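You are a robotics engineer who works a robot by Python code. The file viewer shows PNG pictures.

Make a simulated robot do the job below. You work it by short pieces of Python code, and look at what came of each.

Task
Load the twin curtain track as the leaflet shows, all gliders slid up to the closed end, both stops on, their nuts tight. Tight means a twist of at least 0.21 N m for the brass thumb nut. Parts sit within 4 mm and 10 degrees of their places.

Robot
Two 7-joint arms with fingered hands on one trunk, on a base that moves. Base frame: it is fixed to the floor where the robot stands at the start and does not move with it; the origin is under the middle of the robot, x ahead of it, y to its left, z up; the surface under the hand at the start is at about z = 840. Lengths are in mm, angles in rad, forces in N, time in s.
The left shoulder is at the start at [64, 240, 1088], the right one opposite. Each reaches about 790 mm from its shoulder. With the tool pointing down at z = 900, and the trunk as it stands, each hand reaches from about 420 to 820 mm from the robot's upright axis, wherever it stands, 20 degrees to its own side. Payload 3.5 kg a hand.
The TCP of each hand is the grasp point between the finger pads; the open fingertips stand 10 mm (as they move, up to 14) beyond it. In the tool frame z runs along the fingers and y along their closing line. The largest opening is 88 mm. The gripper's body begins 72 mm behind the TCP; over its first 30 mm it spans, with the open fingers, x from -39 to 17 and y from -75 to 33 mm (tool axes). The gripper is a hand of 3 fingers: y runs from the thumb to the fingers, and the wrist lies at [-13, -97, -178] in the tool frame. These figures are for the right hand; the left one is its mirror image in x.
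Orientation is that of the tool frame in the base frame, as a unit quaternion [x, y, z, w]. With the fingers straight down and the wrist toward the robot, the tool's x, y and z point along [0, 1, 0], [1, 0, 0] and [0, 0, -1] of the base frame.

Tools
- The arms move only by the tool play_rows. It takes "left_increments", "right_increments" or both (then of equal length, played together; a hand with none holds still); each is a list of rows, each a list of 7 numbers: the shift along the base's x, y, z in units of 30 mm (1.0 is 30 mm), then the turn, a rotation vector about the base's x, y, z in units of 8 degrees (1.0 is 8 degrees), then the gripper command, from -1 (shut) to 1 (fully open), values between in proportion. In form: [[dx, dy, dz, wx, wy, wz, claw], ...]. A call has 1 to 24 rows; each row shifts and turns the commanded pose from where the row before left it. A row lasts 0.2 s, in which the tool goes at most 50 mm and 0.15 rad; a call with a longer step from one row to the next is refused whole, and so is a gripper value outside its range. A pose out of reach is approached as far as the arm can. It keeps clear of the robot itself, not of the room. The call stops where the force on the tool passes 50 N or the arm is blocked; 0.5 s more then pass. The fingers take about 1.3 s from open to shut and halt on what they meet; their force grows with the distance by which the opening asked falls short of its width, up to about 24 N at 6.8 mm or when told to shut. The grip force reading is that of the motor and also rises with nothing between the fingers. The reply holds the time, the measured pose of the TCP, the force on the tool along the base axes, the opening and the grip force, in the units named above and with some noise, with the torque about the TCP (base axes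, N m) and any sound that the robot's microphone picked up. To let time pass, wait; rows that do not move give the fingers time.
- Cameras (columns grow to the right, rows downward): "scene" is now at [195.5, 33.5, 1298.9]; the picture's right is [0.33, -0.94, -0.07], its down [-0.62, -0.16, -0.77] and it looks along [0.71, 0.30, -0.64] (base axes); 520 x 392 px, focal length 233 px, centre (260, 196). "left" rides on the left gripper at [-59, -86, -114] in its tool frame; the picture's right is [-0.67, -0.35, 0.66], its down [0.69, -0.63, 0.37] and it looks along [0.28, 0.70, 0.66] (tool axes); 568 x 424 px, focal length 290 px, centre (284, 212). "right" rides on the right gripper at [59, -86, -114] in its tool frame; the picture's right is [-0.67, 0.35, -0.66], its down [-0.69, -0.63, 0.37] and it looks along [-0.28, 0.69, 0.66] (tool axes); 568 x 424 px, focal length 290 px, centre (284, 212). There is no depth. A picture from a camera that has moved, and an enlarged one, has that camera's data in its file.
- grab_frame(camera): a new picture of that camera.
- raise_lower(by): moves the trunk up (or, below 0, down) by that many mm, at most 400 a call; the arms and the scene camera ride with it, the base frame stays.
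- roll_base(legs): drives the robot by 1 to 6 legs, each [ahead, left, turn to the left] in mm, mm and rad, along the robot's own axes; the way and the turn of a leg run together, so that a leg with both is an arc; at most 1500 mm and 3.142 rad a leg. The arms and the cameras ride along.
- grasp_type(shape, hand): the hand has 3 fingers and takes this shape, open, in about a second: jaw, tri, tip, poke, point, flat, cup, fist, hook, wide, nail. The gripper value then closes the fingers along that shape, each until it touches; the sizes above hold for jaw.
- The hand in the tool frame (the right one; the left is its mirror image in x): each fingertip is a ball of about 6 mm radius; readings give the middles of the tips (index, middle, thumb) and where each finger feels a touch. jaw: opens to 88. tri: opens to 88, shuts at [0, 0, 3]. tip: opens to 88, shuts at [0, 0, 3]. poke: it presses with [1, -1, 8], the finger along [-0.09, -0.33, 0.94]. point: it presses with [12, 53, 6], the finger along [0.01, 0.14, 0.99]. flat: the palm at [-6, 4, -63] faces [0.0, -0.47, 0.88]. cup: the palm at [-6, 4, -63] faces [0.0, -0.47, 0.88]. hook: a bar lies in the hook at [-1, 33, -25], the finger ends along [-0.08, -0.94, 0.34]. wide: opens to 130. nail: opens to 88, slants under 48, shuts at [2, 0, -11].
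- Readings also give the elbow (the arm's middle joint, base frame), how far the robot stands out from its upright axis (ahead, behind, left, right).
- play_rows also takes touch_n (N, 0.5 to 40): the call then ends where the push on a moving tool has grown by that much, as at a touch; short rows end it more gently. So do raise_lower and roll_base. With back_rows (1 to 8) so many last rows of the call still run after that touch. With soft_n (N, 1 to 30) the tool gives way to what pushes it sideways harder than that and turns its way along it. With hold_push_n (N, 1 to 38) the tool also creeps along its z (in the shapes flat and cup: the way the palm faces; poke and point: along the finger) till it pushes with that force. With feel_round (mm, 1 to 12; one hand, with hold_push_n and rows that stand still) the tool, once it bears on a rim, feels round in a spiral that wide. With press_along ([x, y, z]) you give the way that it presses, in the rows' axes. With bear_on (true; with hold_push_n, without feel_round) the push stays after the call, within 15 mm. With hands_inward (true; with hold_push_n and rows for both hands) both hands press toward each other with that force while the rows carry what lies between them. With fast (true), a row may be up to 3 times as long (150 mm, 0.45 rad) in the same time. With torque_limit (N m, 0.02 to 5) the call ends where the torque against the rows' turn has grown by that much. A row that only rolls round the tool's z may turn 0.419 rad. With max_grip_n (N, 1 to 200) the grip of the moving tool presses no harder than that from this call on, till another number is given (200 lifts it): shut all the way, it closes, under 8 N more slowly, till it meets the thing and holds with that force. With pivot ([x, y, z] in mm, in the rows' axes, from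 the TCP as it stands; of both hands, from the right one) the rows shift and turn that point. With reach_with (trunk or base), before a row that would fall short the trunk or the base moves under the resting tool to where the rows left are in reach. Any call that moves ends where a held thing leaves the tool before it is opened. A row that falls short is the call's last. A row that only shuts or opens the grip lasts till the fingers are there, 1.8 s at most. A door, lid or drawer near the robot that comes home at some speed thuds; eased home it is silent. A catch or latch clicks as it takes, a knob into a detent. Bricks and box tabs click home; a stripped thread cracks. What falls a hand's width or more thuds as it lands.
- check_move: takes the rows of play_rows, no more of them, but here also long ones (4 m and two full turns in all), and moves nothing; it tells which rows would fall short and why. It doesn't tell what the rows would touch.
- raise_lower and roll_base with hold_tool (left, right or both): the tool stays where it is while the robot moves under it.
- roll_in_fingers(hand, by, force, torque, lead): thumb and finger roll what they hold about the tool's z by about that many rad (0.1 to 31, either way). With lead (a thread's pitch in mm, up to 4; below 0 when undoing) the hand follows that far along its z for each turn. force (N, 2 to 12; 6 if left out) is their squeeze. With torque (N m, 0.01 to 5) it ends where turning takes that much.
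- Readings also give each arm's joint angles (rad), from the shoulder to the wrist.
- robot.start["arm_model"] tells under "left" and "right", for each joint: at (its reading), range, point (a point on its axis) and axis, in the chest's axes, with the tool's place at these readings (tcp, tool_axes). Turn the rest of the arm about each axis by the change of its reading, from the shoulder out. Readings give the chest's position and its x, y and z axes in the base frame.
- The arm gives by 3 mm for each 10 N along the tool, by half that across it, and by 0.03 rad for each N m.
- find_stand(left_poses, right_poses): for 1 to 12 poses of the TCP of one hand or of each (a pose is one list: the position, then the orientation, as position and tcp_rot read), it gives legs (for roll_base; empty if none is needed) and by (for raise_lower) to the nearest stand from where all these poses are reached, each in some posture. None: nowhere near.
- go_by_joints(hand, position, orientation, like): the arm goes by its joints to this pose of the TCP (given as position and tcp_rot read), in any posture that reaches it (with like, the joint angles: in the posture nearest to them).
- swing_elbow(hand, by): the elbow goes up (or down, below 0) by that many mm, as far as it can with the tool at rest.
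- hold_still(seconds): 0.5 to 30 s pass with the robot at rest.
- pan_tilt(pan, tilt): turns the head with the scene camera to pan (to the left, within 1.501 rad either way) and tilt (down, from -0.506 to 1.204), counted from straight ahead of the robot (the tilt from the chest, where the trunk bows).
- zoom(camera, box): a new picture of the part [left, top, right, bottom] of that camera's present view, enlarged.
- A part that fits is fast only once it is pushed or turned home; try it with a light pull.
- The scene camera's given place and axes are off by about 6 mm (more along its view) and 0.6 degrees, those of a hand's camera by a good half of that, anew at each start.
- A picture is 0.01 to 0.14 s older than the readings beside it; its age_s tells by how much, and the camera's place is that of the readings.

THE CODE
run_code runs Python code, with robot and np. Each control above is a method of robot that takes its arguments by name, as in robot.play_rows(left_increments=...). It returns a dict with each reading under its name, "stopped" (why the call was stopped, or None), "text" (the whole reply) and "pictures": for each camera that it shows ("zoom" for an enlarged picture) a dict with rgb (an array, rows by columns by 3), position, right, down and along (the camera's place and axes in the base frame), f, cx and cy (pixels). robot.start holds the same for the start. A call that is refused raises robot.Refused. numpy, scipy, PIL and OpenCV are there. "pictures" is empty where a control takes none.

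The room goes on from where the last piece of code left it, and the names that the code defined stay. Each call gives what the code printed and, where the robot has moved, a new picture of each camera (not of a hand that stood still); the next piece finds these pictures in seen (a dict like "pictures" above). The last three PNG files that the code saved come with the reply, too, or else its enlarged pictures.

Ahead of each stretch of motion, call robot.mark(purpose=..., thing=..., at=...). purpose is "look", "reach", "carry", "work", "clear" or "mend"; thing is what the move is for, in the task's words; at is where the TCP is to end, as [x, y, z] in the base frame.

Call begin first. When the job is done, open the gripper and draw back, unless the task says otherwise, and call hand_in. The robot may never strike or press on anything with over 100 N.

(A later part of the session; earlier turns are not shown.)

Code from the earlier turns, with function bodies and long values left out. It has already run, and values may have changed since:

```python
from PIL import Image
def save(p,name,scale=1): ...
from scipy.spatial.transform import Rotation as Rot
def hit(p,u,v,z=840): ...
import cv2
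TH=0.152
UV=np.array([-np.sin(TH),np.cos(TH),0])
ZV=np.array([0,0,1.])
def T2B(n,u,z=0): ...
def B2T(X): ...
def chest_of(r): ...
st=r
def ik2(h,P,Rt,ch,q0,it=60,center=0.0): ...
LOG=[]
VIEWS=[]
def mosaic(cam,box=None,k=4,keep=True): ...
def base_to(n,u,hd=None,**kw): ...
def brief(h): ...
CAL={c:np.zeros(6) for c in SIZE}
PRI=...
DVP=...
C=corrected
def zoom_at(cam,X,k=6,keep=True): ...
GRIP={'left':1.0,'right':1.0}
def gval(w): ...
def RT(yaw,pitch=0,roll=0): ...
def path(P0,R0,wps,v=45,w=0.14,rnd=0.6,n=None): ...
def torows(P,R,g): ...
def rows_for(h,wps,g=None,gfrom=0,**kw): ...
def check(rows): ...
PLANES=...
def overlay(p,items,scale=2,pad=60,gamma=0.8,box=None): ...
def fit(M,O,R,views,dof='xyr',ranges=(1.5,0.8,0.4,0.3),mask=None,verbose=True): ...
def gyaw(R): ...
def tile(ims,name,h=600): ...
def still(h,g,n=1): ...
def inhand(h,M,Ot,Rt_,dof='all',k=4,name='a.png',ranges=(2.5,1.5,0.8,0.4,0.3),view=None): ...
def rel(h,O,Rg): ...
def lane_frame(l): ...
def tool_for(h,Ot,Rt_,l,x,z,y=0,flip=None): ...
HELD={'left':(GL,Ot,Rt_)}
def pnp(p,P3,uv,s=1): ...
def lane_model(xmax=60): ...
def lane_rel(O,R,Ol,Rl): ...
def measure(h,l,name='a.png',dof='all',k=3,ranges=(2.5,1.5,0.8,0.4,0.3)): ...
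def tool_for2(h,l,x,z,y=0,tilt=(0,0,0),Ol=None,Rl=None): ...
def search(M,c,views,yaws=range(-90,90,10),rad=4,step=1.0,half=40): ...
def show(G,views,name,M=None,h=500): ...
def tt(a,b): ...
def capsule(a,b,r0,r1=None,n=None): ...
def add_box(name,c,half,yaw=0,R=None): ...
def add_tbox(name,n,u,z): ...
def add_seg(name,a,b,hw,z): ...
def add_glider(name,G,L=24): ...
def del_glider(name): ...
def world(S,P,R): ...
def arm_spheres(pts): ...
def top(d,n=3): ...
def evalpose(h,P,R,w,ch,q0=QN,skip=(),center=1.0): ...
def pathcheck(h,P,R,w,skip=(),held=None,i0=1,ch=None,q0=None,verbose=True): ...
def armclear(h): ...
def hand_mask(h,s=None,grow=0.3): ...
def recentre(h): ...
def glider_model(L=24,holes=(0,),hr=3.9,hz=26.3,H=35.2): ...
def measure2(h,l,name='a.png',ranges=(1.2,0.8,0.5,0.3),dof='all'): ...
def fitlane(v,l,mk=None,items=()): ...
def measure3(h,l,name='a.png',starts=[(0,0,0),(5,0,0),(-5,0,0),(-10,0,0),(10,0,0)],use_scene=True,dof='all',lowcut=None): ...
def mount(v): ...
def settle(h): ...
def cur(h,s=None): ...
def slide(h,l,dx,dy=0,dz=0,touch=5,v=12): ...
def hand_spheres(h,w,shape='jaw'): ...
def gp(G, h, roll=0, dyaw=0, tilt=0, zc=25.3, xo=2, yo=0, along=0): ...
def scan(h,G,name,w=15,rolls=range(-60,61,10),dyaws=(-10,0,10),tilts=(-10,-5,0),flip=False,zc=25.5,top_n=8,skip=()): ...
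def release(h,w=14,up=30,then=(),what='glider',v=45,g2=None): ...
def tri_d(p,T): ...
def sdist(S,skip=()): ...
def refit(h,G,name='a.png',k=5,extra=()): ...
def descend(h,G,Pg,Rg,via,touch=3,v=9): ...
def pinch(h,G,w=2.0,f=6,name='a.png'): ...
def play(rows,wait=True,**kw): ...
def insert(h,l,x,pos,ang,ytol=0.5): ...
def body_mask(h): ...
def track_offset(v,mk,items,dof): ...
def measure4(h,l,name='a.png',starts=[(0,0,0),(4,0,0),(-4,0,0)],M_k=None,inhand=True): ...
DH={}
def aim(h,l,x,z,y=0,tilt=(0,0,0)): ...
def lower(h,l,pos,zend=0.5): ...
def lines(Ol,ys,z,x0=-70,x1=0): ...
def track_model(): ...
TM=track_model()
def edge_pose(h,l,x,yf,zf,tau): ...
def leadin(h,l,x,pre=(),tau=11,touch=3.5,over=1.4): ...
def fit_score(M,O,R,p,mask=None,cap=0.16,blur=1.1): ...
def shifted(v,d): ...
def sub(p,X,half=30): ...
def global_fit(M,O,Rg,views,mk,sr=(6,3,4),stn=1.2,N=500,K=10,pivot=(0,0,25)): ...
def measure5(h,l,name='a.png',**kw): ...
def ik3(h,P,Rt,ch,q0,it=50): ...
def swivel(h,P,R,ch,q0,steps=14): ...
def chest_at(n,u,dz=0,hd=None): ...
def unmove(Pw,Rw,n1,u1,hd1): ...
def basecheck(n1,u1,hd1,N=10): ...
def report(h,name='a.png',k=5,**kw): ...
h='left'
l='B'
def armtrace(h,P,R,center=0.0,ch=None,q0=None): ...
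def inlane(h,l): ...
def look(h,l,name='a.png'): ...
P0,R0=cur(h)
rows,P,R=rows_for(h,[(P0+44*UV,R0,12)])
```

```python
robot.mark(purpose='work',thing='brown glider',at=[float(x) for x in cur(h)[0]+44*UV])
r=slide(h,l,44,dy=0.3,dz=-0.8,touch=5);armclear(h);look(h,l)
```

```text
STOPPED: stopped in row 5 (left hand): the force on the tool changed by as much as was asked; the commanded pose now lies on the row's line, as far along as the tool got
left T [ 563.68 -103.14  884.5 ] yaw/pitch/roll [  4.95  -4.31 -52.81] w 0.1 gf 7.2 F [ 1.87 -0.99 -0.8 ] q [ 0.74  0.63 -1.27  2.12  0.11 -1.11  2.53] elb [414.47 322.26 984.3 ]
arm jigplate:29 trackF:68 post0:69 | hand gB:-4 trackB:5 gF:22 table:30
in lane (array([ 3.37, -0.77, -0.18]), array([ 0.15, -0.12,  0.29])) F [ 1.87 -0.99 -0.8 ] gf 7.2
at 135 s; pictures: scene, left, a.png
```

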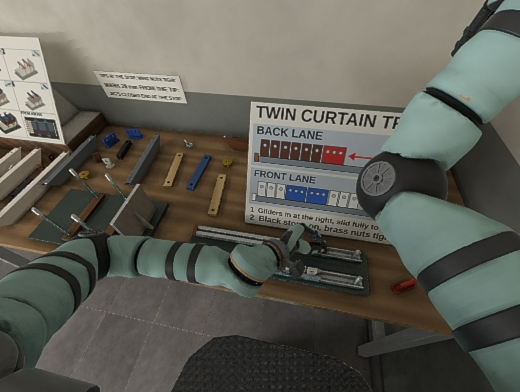

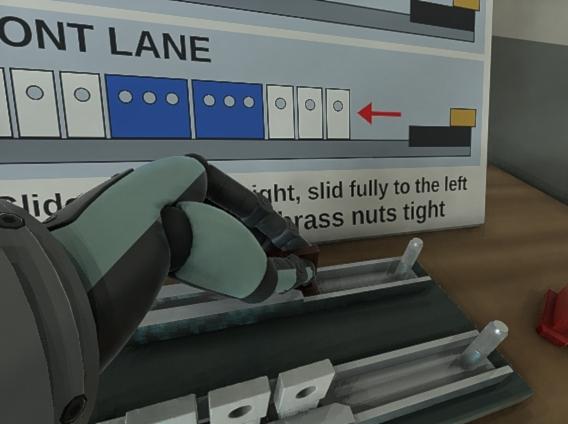

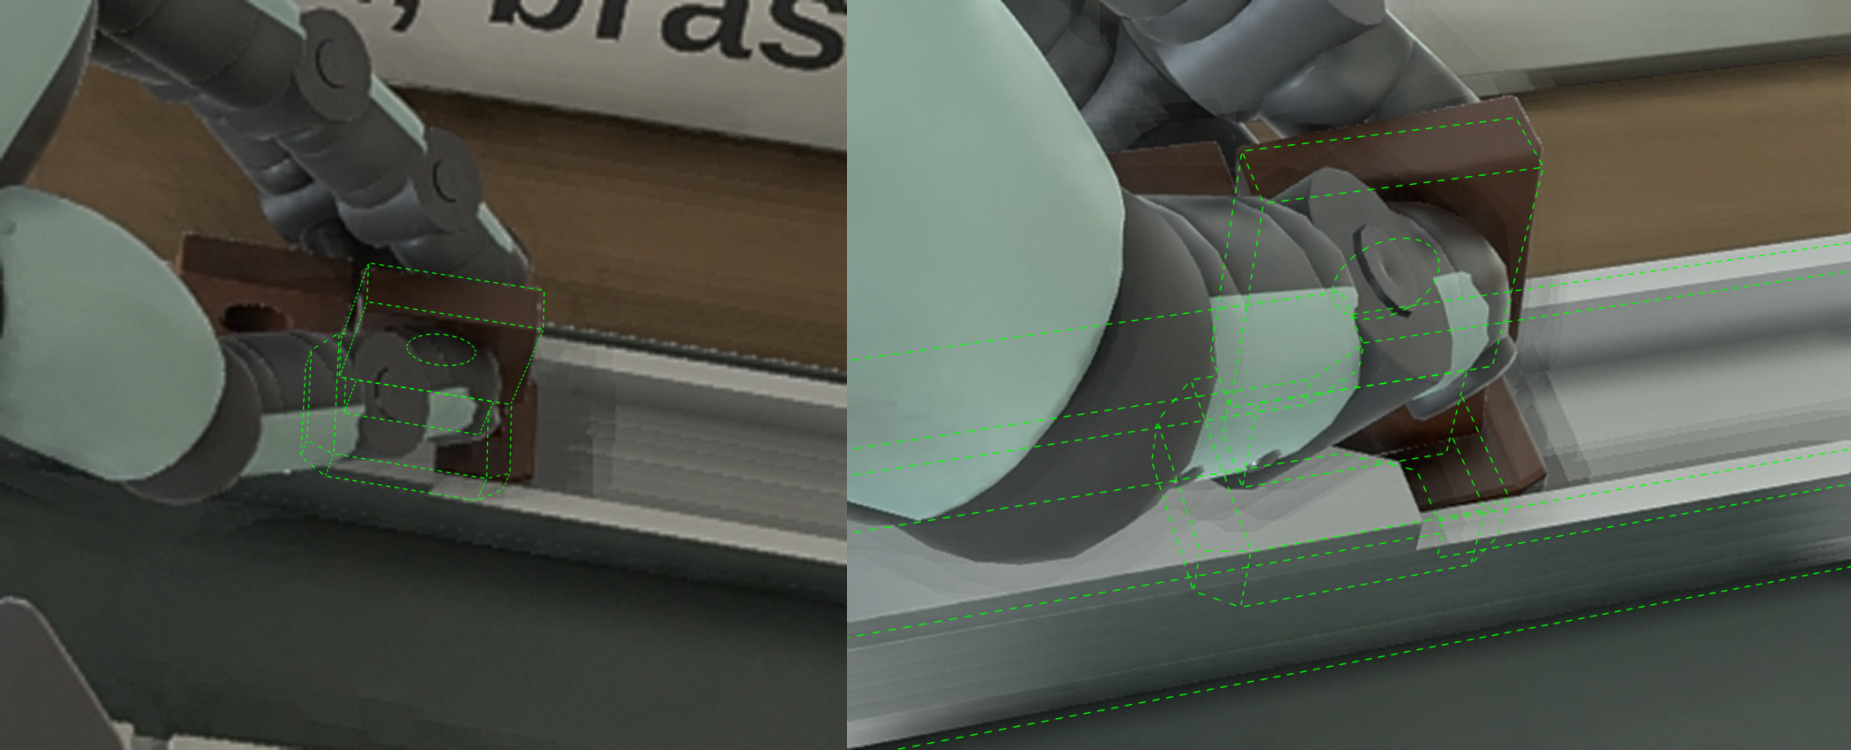

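```python
print(r['text'][:1500])
M,Ot,Rt_=HELD[h];P,R=cur(h);O,Rg=P+R@Ot,R@Rt_
z=zoom_at(h,O+Rg@M.P.mean(0),k=5);mk=hand_mask(h)
O2,R2=global_fit(M,O,Rg,[z],mk,sr=(3,6,3))
Ol,Rl=lane_frame(l);print(lane_rel(O2,R2,Ol+DH[h],Rl))
Image.fromarray(overlay(z,[(M,O2,R2)],box=[0,0,568,424])).save('a.png')
zs=zoom_at('scene',O+15*ZV,k=6);Image.fromarray(overlay(zs,[(M,O2,R2)],scale=4,box=[130,80,390,310],gamma=0.6)).save('b.png')
```

```text
time_s: 134.7
left_position: [572.8, -16.6, 884.5]
left_tcp_rot: [0.566, 0.693, -0.248, 0.37]
left_ft_force: [2.0, -0.7, -0.8]
left_wrist_torque: [0.02, -0.02, 0.03]
left_width: 0.1
left_grasp_force: 7.2
left_shape: jaw
left_fingertips: [[-6.3, 6.0, 3.9], [8.3, 6.9, 3.5], [-1.2, -5.3, 1.9]]
left_touch: [[-5.5, 3.0, 3.4], [9.4, 3.0, 2.7], [-1.3, -3.0, 0.8]]
left_joint angles: [0.745, 0.627, -1.269, 2.115, 0.108, -1.108, 2.532]
left_elbow: [360.9, 381.3, 984.3]
right_position: [755.9, -145.0, 1216.5]
right_tcp_rot: [0.652, 0.759, 0.0, 0.0]
right_ft_force: [-0.3, 0.9, 1.3]
right_wrist_torque: [0.03, -0.01, -0.01]
right_width: 87.5
right_grasp_force: 0.0
right_shape: jaw
right_fingertips: [[5.0, 48.9, 2.4], [-8.5, 50.5, 3.2], [0.5, -49.5, 1.0]]
right_joint angles: [1.634, -0.213, 0.857, 1.67, 1.112, 2.787, 1.351]
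right_elbow: [520.4, -71.3, 1169.7]
left joints allow a turn about the tool's z of: [0.873, -1.222]
trunk travel left (down, up): [-259.0, 195.0]
robot x, y, heading: [178.2, -18.6, 0.152]
stands out: [617.0, 263.0, 428.0, 319.0]
chest position: [181.2, -18.7, 1182.6]
chest axes: [[0.9829, 0.1509, -0.1055], [-0.1518, 0.9884, -0.0002], [0.1043, 0.0162, 0.9944]]
head pan, tilt: [0.201, 0.801]
stopped in row 5 (left hand): the force on the tool changed by as much as was asked; the commanded pose now lies on the row's line, as far along as the tool got
scores [33, 32, 28, 27, 27, 27, 26]
(array([-1.74, -5.18,  1.1 ]), array([-6.98,  8.53, -3.17]))
at 135 s; pictures: a.png, b.png
```

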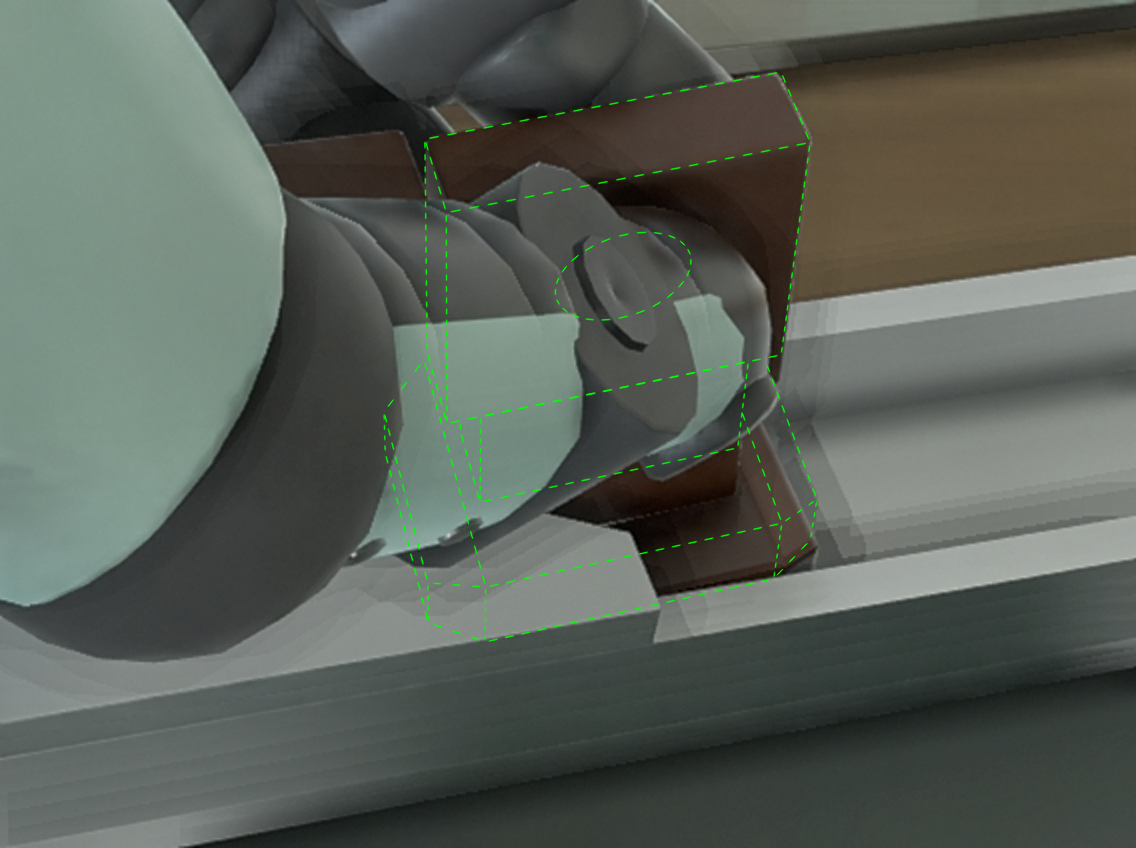

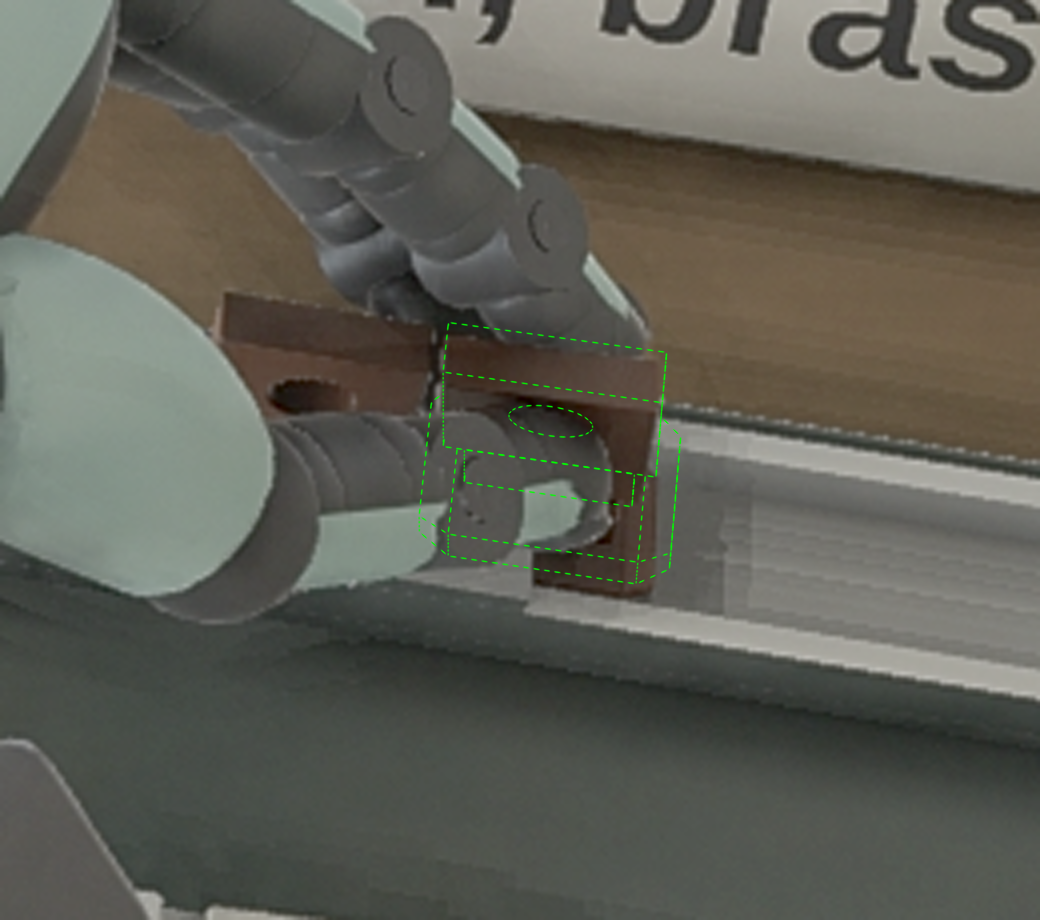

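```python
def about(P,R,piv,axis,deg):
    dR=Rot.from_rotvec(np.asarray(axis)*np.radians(deg)).as_matrix();return piv+dR@(P-piv),dR@R
Ol,Rl=lane_frame(l);Ol=Ol+DH[h];P0,R0=cur(h)
# update the held pose by the pitch seen
M,Ot,Rt_=HELD[h];O,Rg=P0+R0@Ot,R0@Rt_
O2,R2=about(O,Rg,O+Rl@np.array([7,0,31.]),Rl[:,1],5.5);HELD[h]=(M,)+rel(h,O2,R2);print(inlane(h,l))
toe=O2+Rl@np.array([12,0,-1.1])
P1,R1=about(P0,R0,toe,Rl[:,1],-5.5);P1=P1+Rl@np.array([0,-0.6,0.2])
P2=P1+Rl@np.array([21,0,0])
rows,P,R=rows_for(h,[(P1,R1,4),(P2,R1,10)],rnd=0);pathcheck(h,P,R,1)
robot.mark(purpose='work',thing='brown glider',at=[float(x) for x in P2])
r=play({h:rows},touch_n=5);look(h,l)
```

```text
(array([ 0.43, -0.77,  0.63]), array([0.18, 5.38, 0.29]))
4 rows | hand gB:-4@3 trackB:5@2 gF:23@1 table:30@2 trackF:32@1 | arm jigplate:30@1 trackF:66@1 | held  | margin 0.36 ik err 0.0
STOPPED: stopped in row 3 (left hand): the force on the tool changed by as much as was asked; the commanded pose now lies on the row's line, as far along as the tool got
left T [564.59 -99.84 883.3 ] yaw/pitch/roll [  4.52  -4.84 -47.59] w 1.2 gf 6.9 F [ 1.85 -1.8  -0.3 ] q [ 0.78  0.61 -1.27  2.13  0.22 -1.23  2.48] elb [419.68 316.6  986.5 ]
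in lane (array([ 4.49, -1.66, -0.76]), array([0.05, 0.1 , 0.37])) F [ 1.85 -1.8  -0.3 ] gf 6.9
at 136 s; pictures: scene, left, a.png
```

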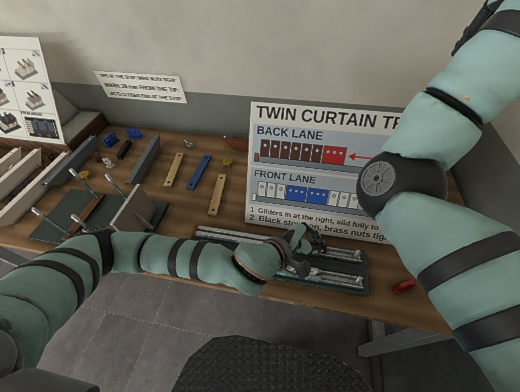

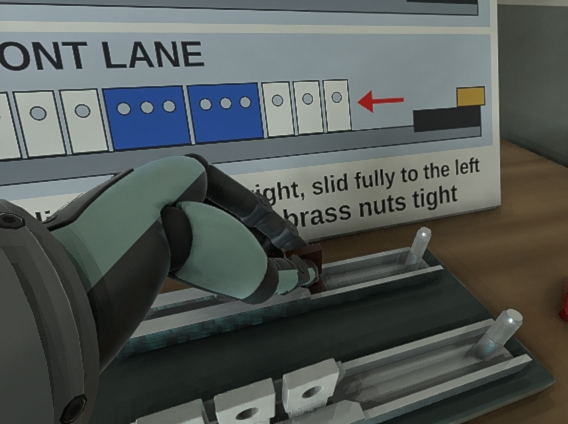

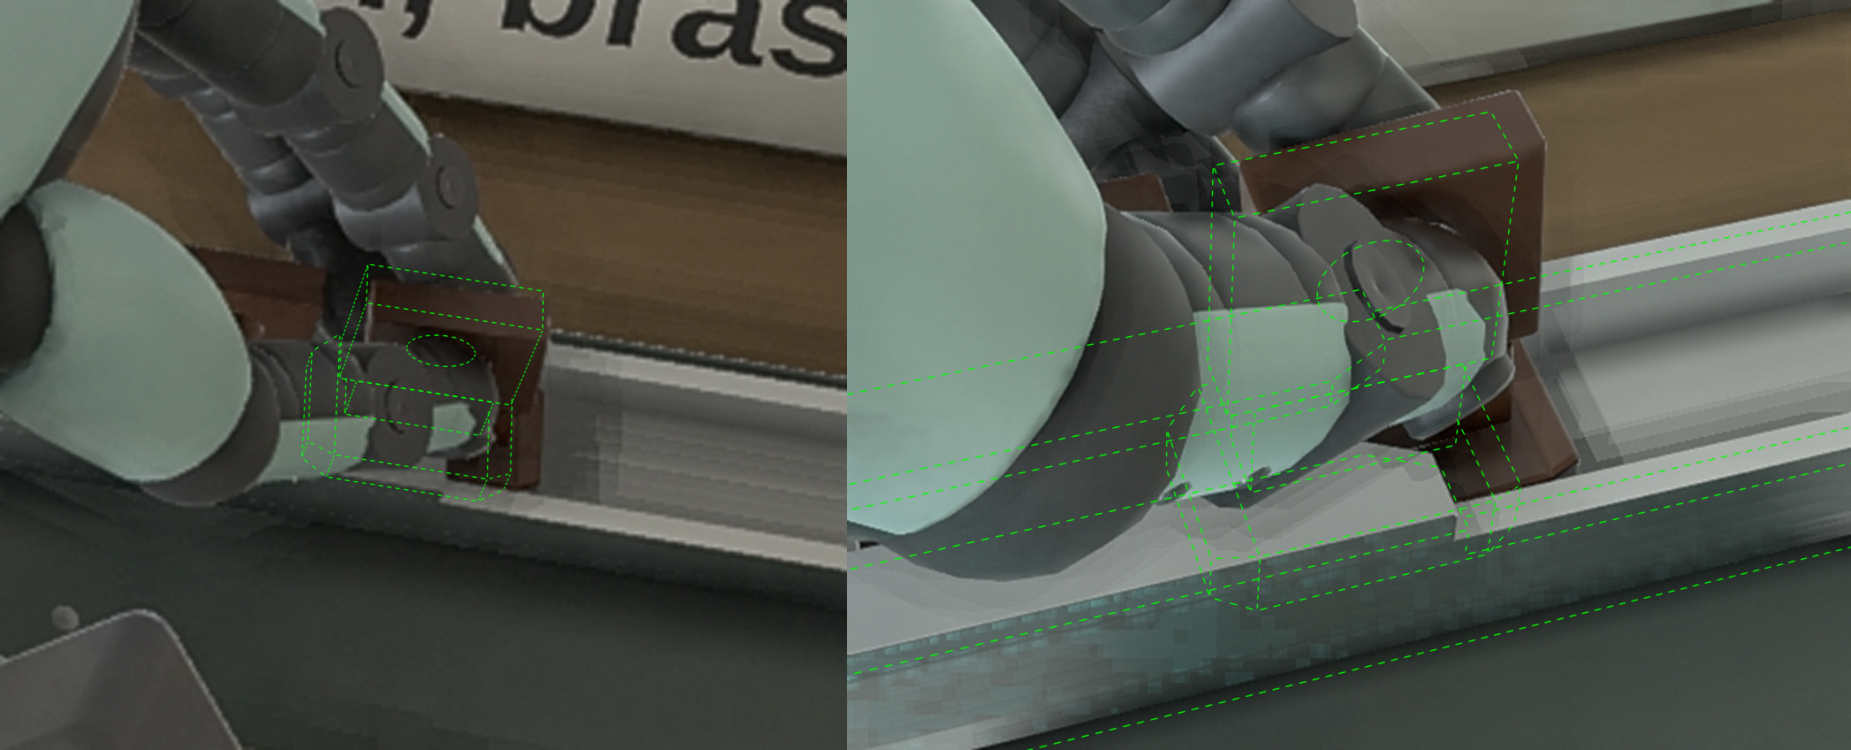

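```python
print(st['left_fingertips'],st['left_touch'],st['left_wrist_torque'])
Ol,Rl=lane_frame(l)
zs=zoom_at('scene',Ol+Rl@np.array([12,0,20]),k=6)
def big(p,box,scale,gamma=0.55):
    a=np.asarray(p['rgb'])[box[1]:box[3],box[0]:box[2]].astype(np.float32)/255
    return (np.clip(cv2.resize(a,None,fx=scale,fy=scale,interpolation=cv2.INTER_CUBIC),0,1)**gamma*255).astype(np.uint8)
Image.fromarray(big(zs,[160,110,360,280],6)).save('a.png')
z=zoom_at(h,Ol+Rl@np.array([6,0,18]),k=5);Image.fromarray(big(z,[0,0,568,424],2.4)).save('b.png')
P,R=cur(h);print('tips in lane',((np.array(st['left_fingertips'])@R.T+P-Ol-DH[h])@Rl).round(1),((np.array(st['left_touch'])@R.T+P-Ol-DH[h])@Rl).round(1))
```

```text
[[-4.9, 5.5, 3.2], [9.7, 5.8, 3.2], [-2.5, -7.0, 3.1]] [[-6.3, 1.6, 2.5], [8.6, 1.8, 3.7], [-0.4, -3.4, 0.5]] [0.02, -0.01, 0.0]
tips in lane [[ 3.2 -6.5 30.4]
 [13.1 -7.  19.6]
 [ 3.9  5.9 27.6]] [[ 2.4 -2.5 31.5]
 [11.7 -3.  19.8]
 [ 7.5  2.6 28.1]]
at 136 s; pictures: a.png, b.png
```

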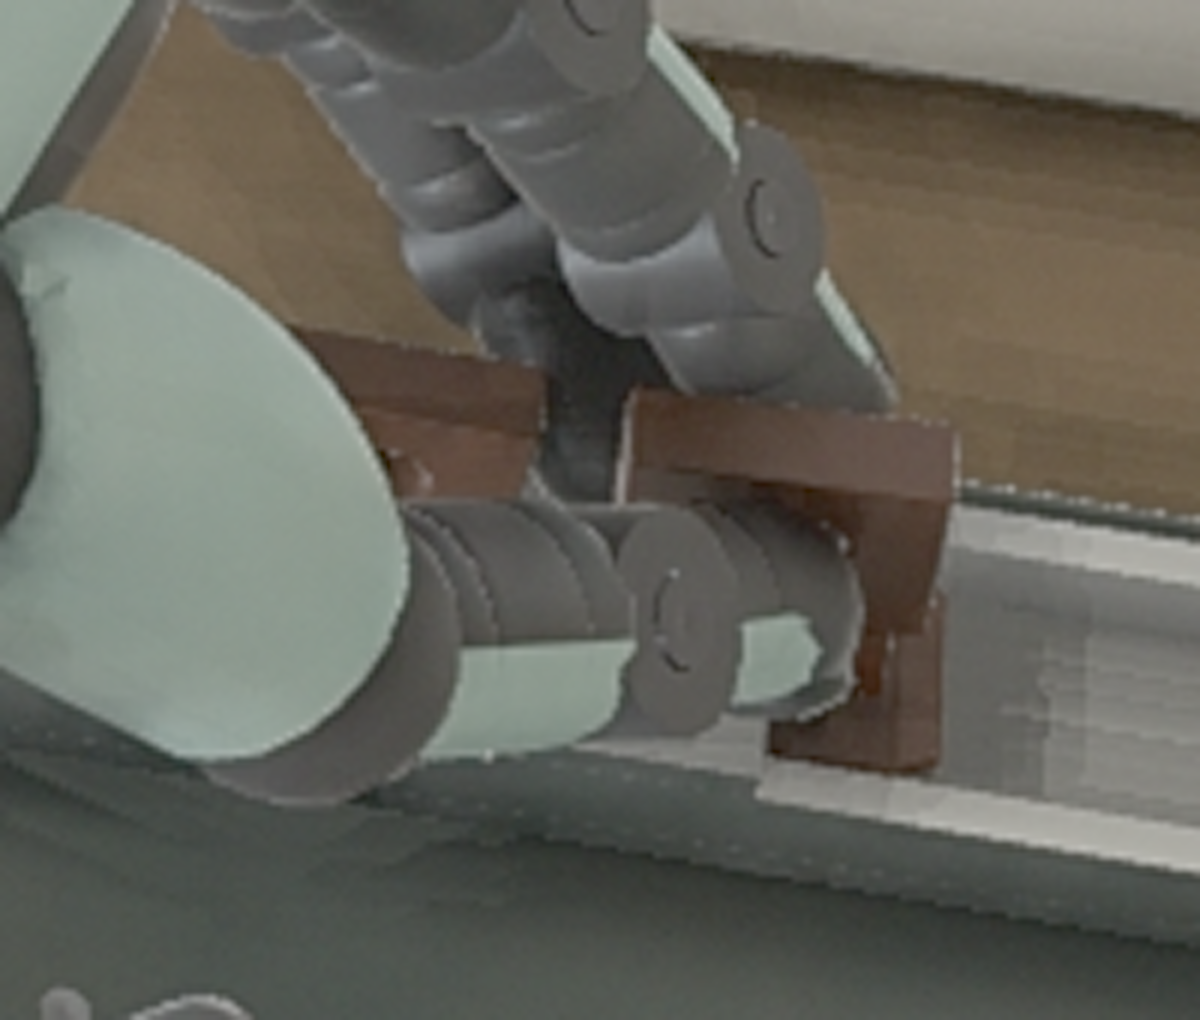

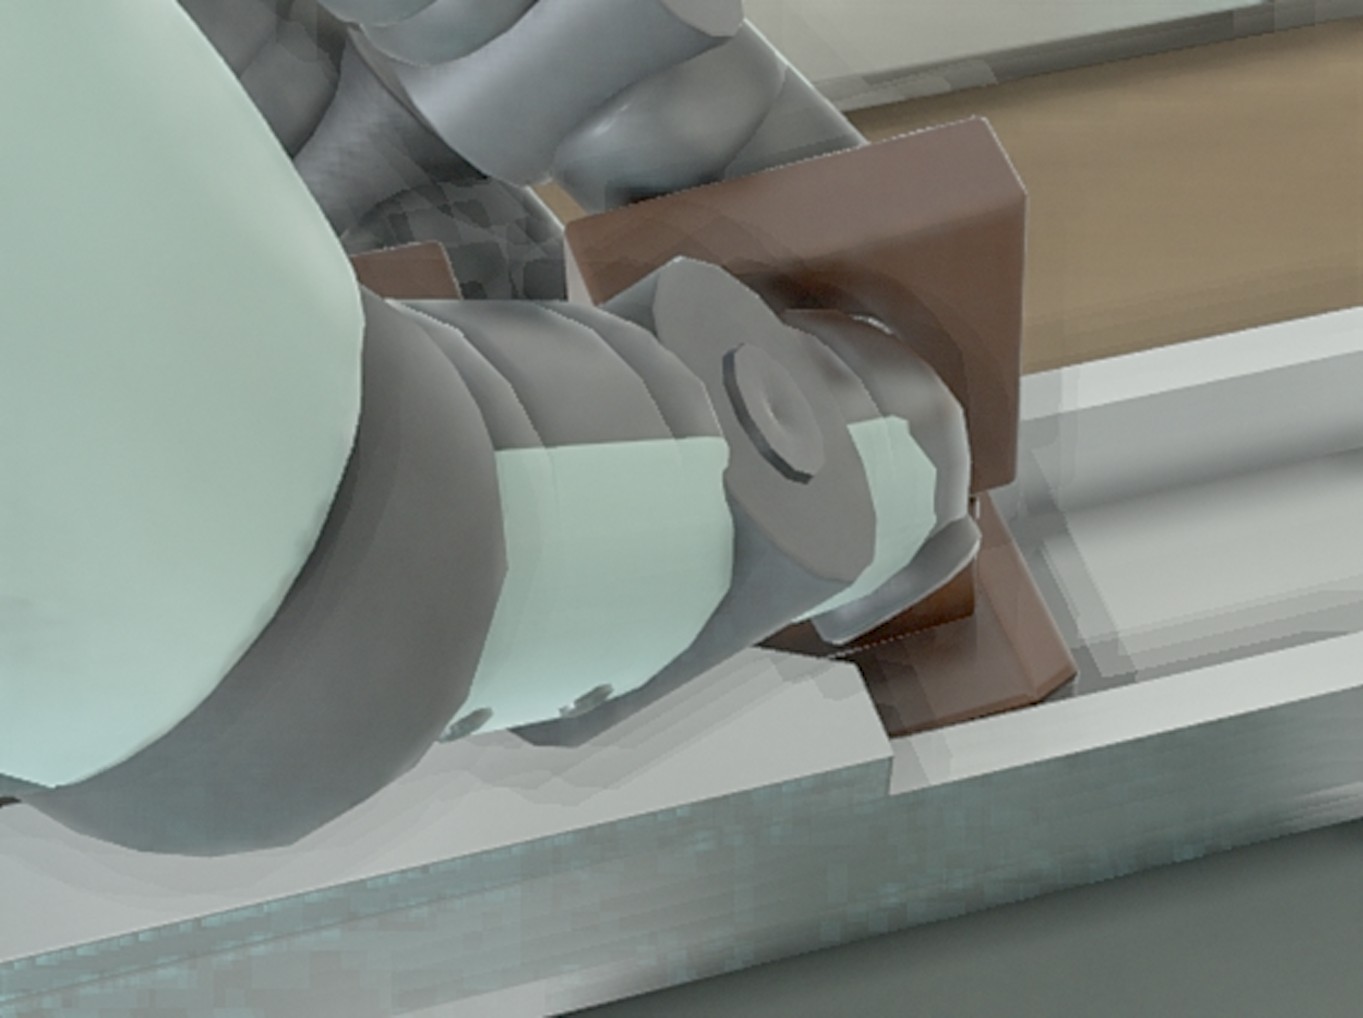

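```python
P0,R0=cur(h);Ol,Rl=lane_frame(l)
Pb=P0+Rl@np.array([-2.5,-0.3,0])
wps=[(Pb+30*ZV,R0,18),(T2B(565,-20,990),RT(4,0,-40),45),(T2B(610,205,1090),RT(0,0,-10),45)]
P,R=path(Pb,R0,wps,rnd=0.4)
rows=torows(np.array([P0,Pb]),Rot.from_matrix([R0,R0]),GRIP[h])+still(h,gval(16))+torows(P,R,gval(16))
pathcheck(h,P,R,16,skip=('gB',));armtrace(h,P,R,0.1)
print(check({h:rows}))
```

```text
11 rows | hand trackB:9@1 gF:22@1 trackF:31@1 table:34@1 leaflet:39@1 | arm jigplate:25@1 post0:45@5 | held  | margin 0.06 ik err 0.0
1 [ 564. -104.  893.] [ 0.75  0.59 -1.21  2.14  0.26 -1.24  2.42] 0.0 jigplate:27 trackF:70 elb [417. 312. 981.]
2 [ 564. -103.  911.] [ 0.74  0.58 -1.15  2.18  0.33 -1.28  2.37] 0.0 jigplate:29 trackF:74 elb [415. 312. 978.]
3 [565. -78. 937.] [ 0.75  0.65 -1.06  2.28  0.51 -1.38  2.32] 0.0 jigplate:26 post0:61 elb [417. 329. 992.]
4 [565. -46. 967.] [ 0.78  0.75 -0.95  2.37  0.74 -1.48  2.29] 0.0 jigplate:33 post0:47 elb [ 421.  352. 1015.]
5 [567. -11. 993.] [ 0.82  0.86 -0.85  2.44  0.97 -1.54  2.27] 0.0 post0:47 jigplate:54 elb [ 423.  377. 1046.]
6 [ 575.   28. 1011.] [ 0.86  1.   -0.76  2.45  1.15 -1.55  2.18] 0.0 post0:69 jigplate:89 elb [ 417.  404. 1080.]
7 [ 582.   67. 1029.] [ 0.89  1.13 -0.69  2.45  1.31 -1.53  2.07] 0.0 post0:104 jigplate:126 elb [ 404.  428. 1115.]
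8 [ 590.  107. 1046.] [ 0.91  1.26 -0.62  2.42  1.46 -1.51  1.93] 0.0 post0:140 post2:157 elb [ 387.  447. 1147.]
9 [ 598.  146. 1064.] [ 0.92  1.38 -0.56  2.37  1.59 -1.5   1.78] 0.0 post0:172 post2:184 elb [ 367.  460. 1175.]
10 [ 606.  185. 1081.] [ 0.92  1.47 -0.52  2.31  1.7  -1.51  1.62] 0.0 post0:200 post2:210 elb [ 349.  469. 1198.]
11 [ 610.  205. 1090.] [ 0.92  1.51 -0.5   2.27  1.75 -1.51  1.55] 0.0 post0:211 post2:222 elb [ 341.  472. 1207.]
every row is in reach
left fingertips at the last pose, as now bent (base frame): [[577.0, 291.0, 1087.0], [576.0, 305.0, 1085.0], [565.0, 292.0, 1087.0]]
at 136 s; pictures: scene
```

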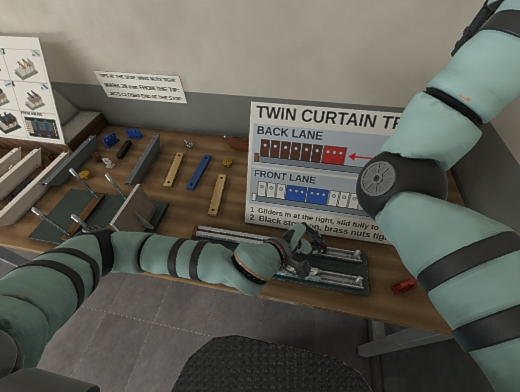

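```python
wps=[(Pb+30*ZV,R0,18),(T2B(592,-30,995),RT(4,0,-40),45),(T2B(630,205,1090),RT(0,0,-10),45)]
P,R=path(Pb,R0,wps,rnd=0.4)
rows=torows(np.array([P0,Pb]),Rot.from_matrix([R0,R0]),GRIP[h])+still(h,gval(16))+torows(P,R,gval(16))
pathcheck(h,P,R,16,skip=('gB',))
robot.mark(purpose='clear',thing='brown glider',at=[float(x) for x in P[-1]])
r=play({h:rows});HELD[h]=None;armclear(h)
zs=zoom_at('scene',Ol+Rl@np.array([10,30,15]),k=5);save(zs,'a.png',2)
MS21=mosaic('scene',box=[0,20,180,240],k=4.5,keep=False);save(MS21,'b.png')
```

```text
11 rows | hand trackB:9@1 gF:22@1 trackF:31@1 table:34@1 leaflet:39@1 | arm jigplate:24@4 post0:46@5 | held  | margin 0.15 ik err 0.0
left T [ 629.75  206.63 1089.3 ] yaw/pitch/roll [-0.18  0.25 -9.91] w 13.9 gf 0.0 F [1.06 0.34 0.6 ] q [ 1.29  1.61 -0.95  2.23  1.72 -1.31  1.48] elb [ 340.04  466.39 1253.3 ]
  off aim [-1.28  2.02  0.73]
arm post0:245 jigplate:258 post2:262 | hand leaflet:140 jigplate:174 prop:209 trackB:218
at 140 s; pictures: scene, left, a.png, b.png
```

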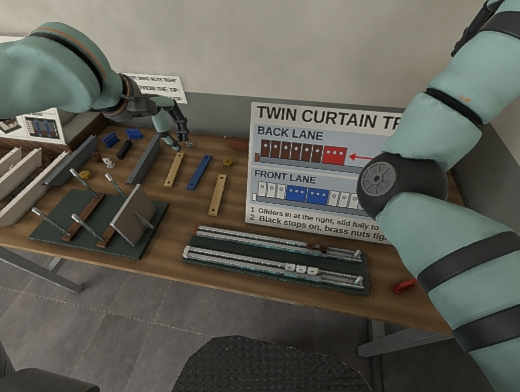

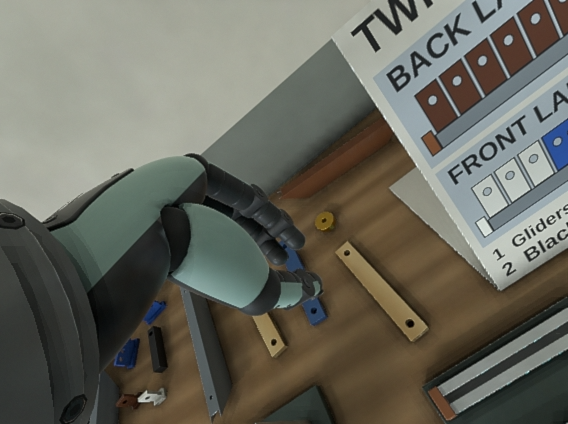

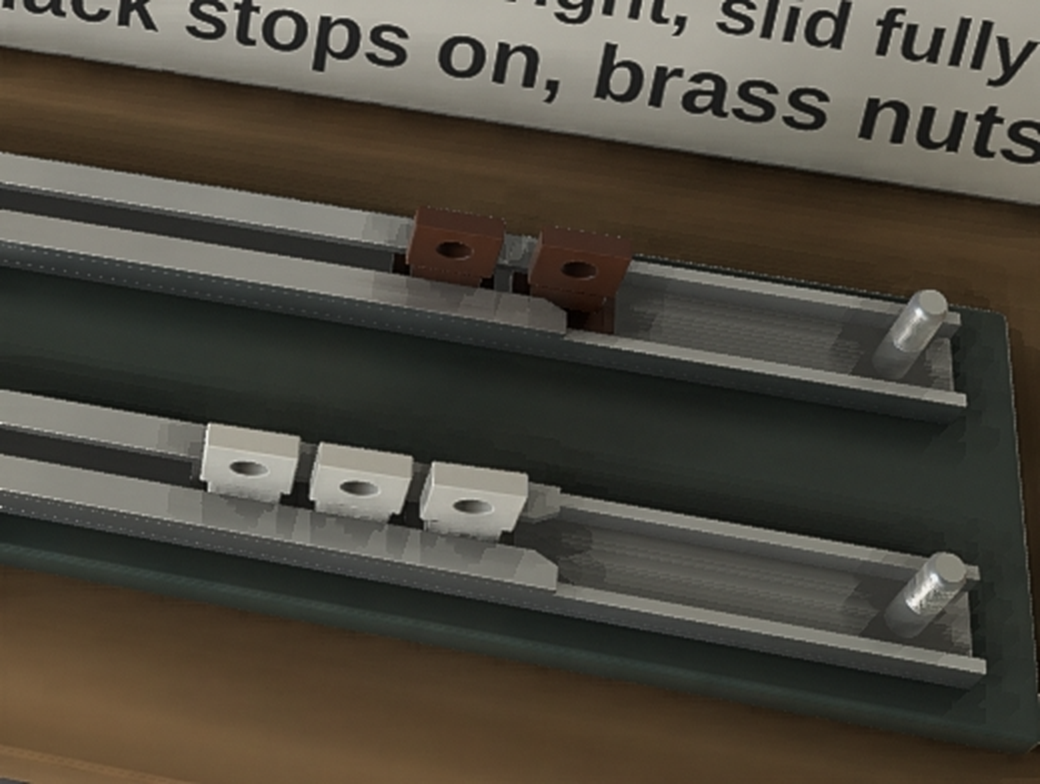

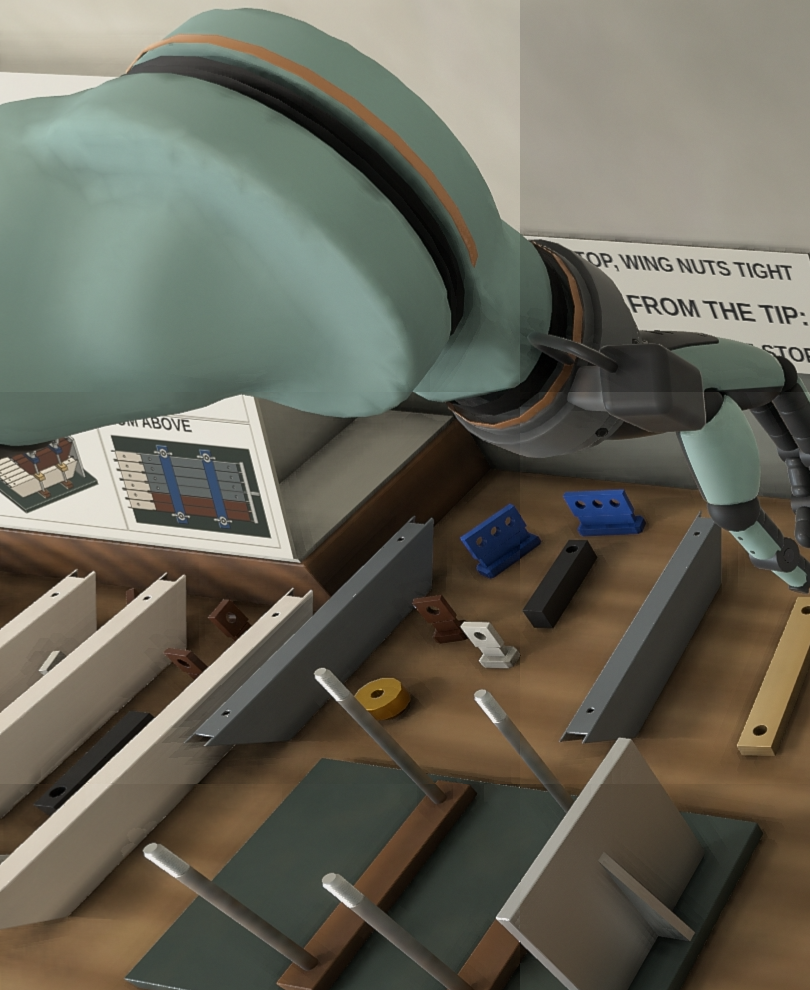

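```python
pc=C(MS21)
for nm,uv,z in [('shelf corner top',(303,560),875),('shelf corner top',(303,560),890),('shelf back bottom',(492,470),841),('shelf back top',(455,415),875),('shelf back top',(455,415),890),('leaf2 bl',(295,558),880),('leaf2 bl2',(0,527),880),('blue1',(610,528),841),('blue2',(508,560),841),('brown',(447,632),841),('white',(498,660),841),('nut',(382,692),856),('greyL near',(270,742),841),('greyR near',(620,735),841),('greyR far',(720,590),841)]:
    print(nm,z,B2T(hit(pc,*uv,z)))
print(st['head pan, tilt'],st['stands out'])
basecheck(174,720,TH)
```

```text
shelf corner top 875 [792.45 767.32 875.  ]
shelf corner top 890 [777.89 743.56 890.  ]
shelf back bottom 841 [963.92 737.85 841.  ]
shelf back top 875 [991.31 772.34 875.  ]
shelf back top 890 [970.82 748.43 890.  ]
leaf2 bl 880 [788.65 767.38 880.  ]
leaf2 bl2 880 [ 782.52 1037.16  880.  ]
blue1 841 [905.79 587.78 841.  ]
blue2 841 [853.89 649.84 841.  ]
brown 841 [768.69 646.69 841.  ]
white 841 [748.03 588.99 841.  ]
nut 856 [692.2  635.73 856.  ]
greyL near 841 [646.15 702.38 841.  ]
greyR near 841 [695.87 458.55 841.  ]
greyR far 841 [848.91 459.16 841.  ]
[0.201, 0.801] [617.0, 263.0, 582.0, 318.0]
left during base move: post1:102 post3:104 jigplate:120 leaflet:140
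right during base move: leaflet:103 post2:133 post0:136 jigplate:152
at 140 s; pictures: none, as the robot has not moved
```

```python
add_tbox('shelf',(778,968),(738,1190),(841,890))
robot.mark(purpose='reach',thing='remaining gliders',at=[float(x) for x in T2B(655,980,1089)])
r=base_to(200,730)
settle('left');settle('right');brief('left');brief('right')
MS22=mosaic('scene',k=3.5);save(MS22,'a.png')
```

```text
base [198.46 728.25] 0.155 out [617.0, 263.0, 580.0, 319.0]
left T [ 653.83  976.91 1090.29] yaw/pitch/roll [ 0.04  0.19 -9.81] w 13.9 gf 0.0 F [-0.17  0.23 -0.3 ] q [ 1.29  1.6  -0.95  2.23  1.71 -1.31  1.49] elb [ 368.32 1238.81 1252.6 ]
right T [ 749.4   514.97 1216.86] yaw/pitch/roll [0.06 0.06 0.05] w 87.5 gf 0.1 F [-0.11  0.62  0.2 ] q [ 1.63 -0.21  0.86  1.67  1.11  2.79  1.35] elb [ 529.55  625.73 1165.4 ]
at 144 s; pictures: scene, right, left, a.png
```

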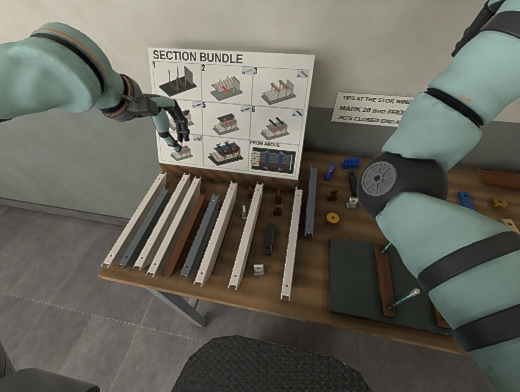

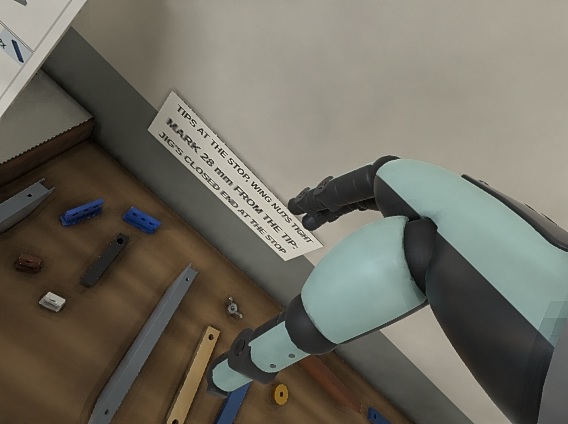

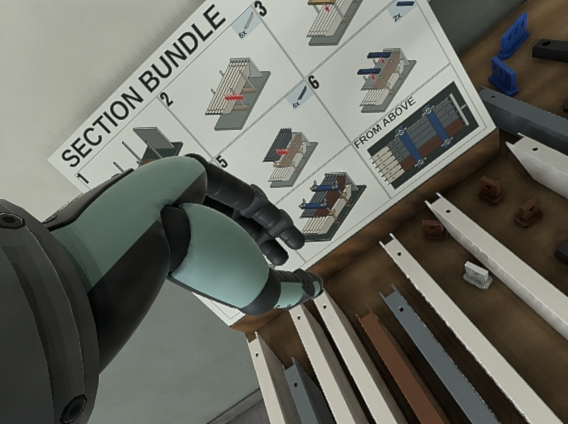

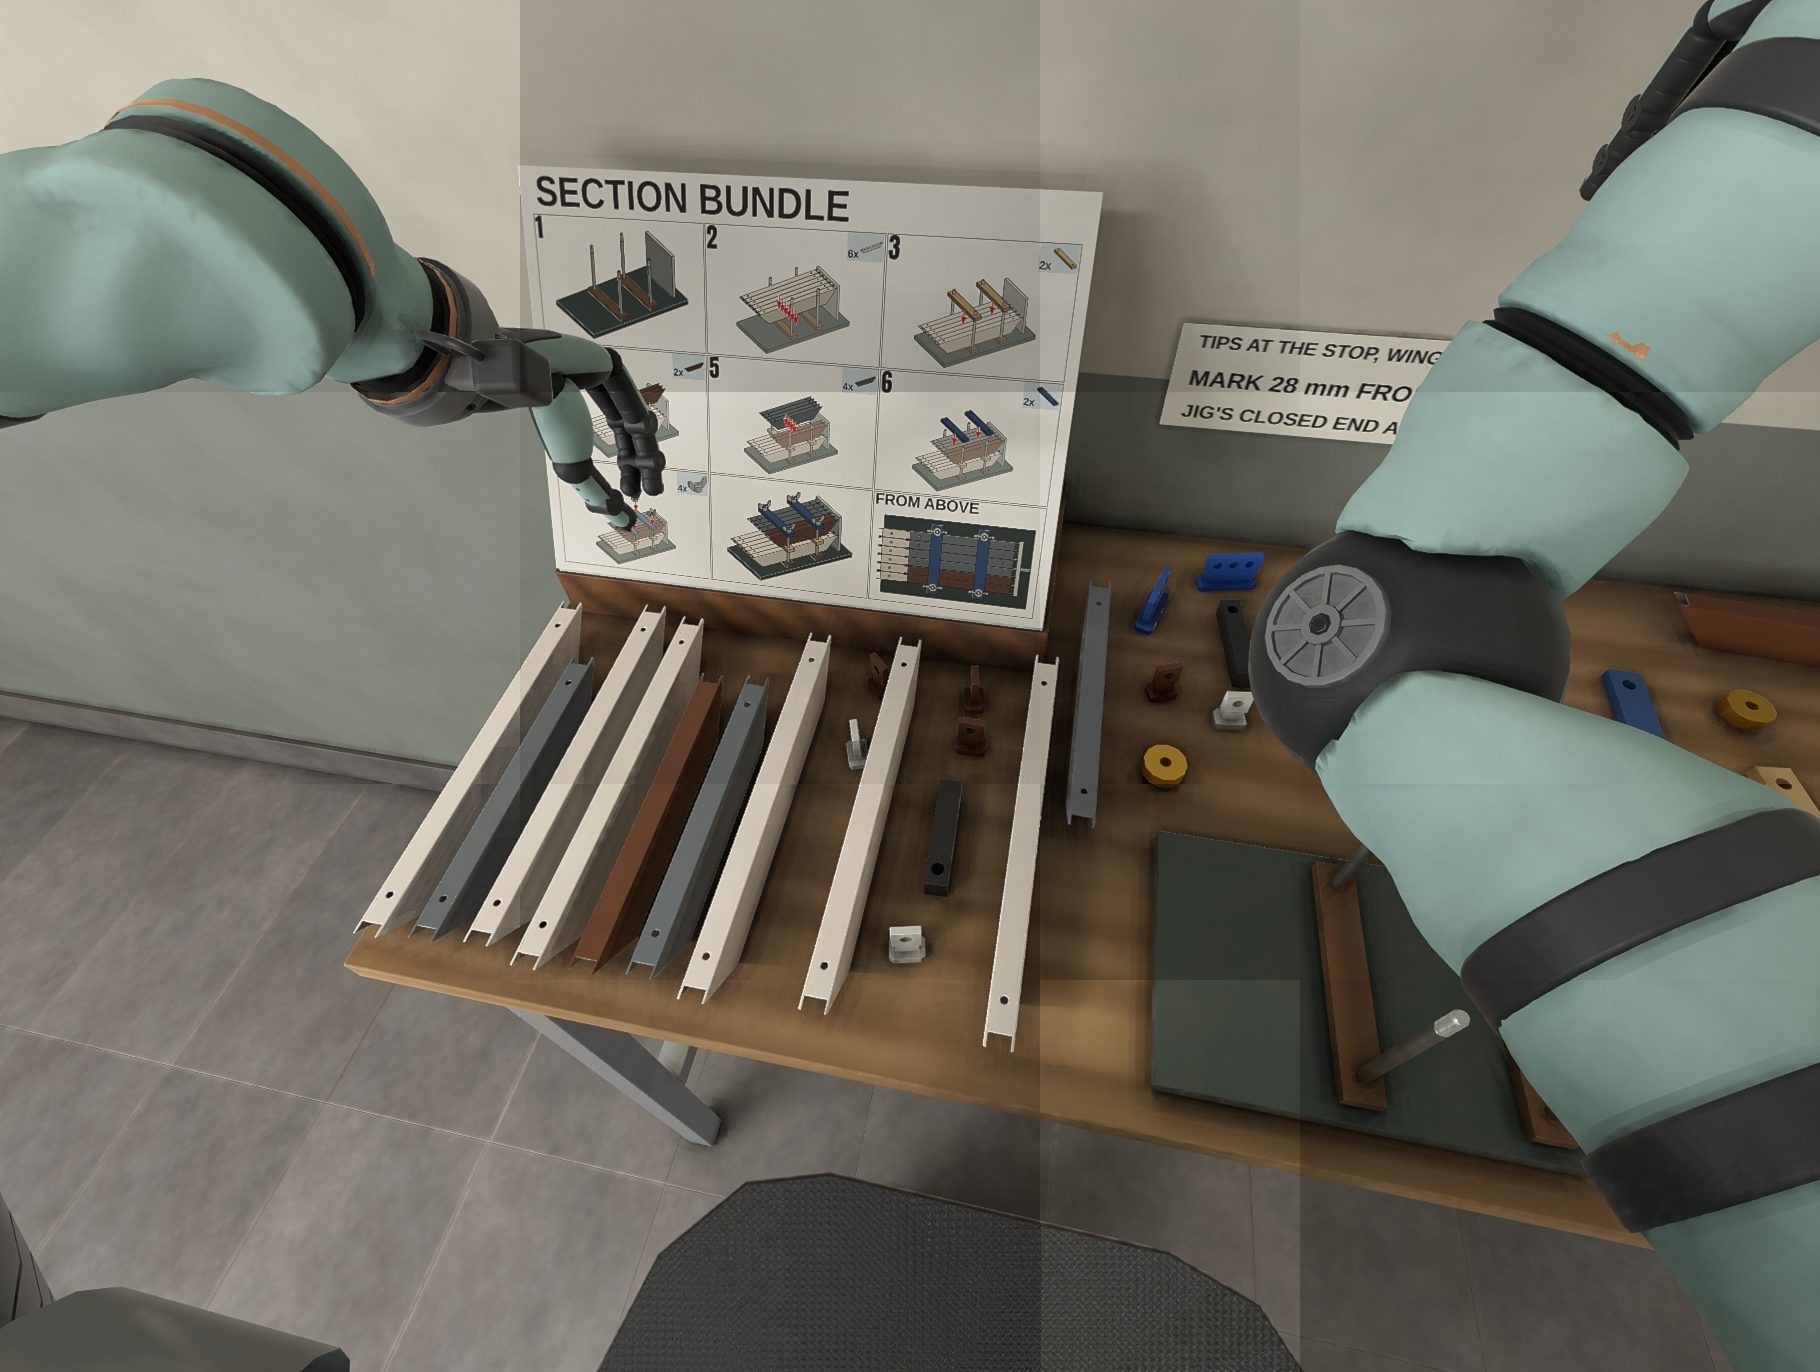

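```python
MS23=mosaic('scene',box=[170,145,380,310],k=6);save(MS23,'a.png',1.4)
ML23=mosaic('left',k=3.3);save(ML23,'b.png')
MR23=mosaic('right',k=3.3);save(MR23,'c.png')
print(PLANES,CAL,PRI,DVP,len(VIEWS),[v['cam'] for v in VIEWS])
```

```text
{'leaf': {'O': array([ 746.19,  217.63, 1113.1 ]), 'ex': array([ 0.15, -0.99, -0.  ]), 'ey': array([-0.49, -0.08, -0.87]), 'w': 440, 'h': 320, 'res': 0.5}, 'tab': {'O': array([865.57, 557.49, 851.  ]), 'ex': array([ 0.15, -0.99, -0.  ]), 'ey': array([-0.99, -0.15, -0.  ]), 'w': 330, 'h': 340, 'res': 0.4}, 'trk': {'O': array([556.74, 328.08, 866.  ]), 'ex': array([ 0.15, -0.99, -0.  ]), 'ey': array([-0.99, -0.15, -0.  ]), 'w': 470, 'h': 140, 'res': 0.3}} {'scene': array([ 2.5 , -1.09,  3.95, -1.65, -9.77,  5.55]), 'left': array([-0.84,  0.59, -4.69, -0.06,  4.79, -4.11]), 'right': array([0., 0., 0., 0., 0., 0.])} {'scene': array([4., 4., 7., 8., 8., 8.]), 'left': array([2.2, 2.2, 4. , 4.5, 4.5, 4.5]), 'right': array([2.2, 2.2, 4. , 4.5, 4.5, 4.5])} {'scene': array([0.7, 0.7, 0.7, 1.2, 1.2, 1.2]), 'left': array([0.4, 0.4, 0.4, 1.8, 1.8, 1.8]), 'right': array([0.4, 0.4, 0.4, 1.8, 1.8, 1.8])} 19 ['scene', 'left', 'scene', 'left', 'right', 'left', 'scene', 'left', 'left', 'left', 'left', 'right', 'right', 'scene', 'left', 'scene', 'scene', 'left', 'right']
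at 144 s; pictures: a.png, b.png, c.png
```

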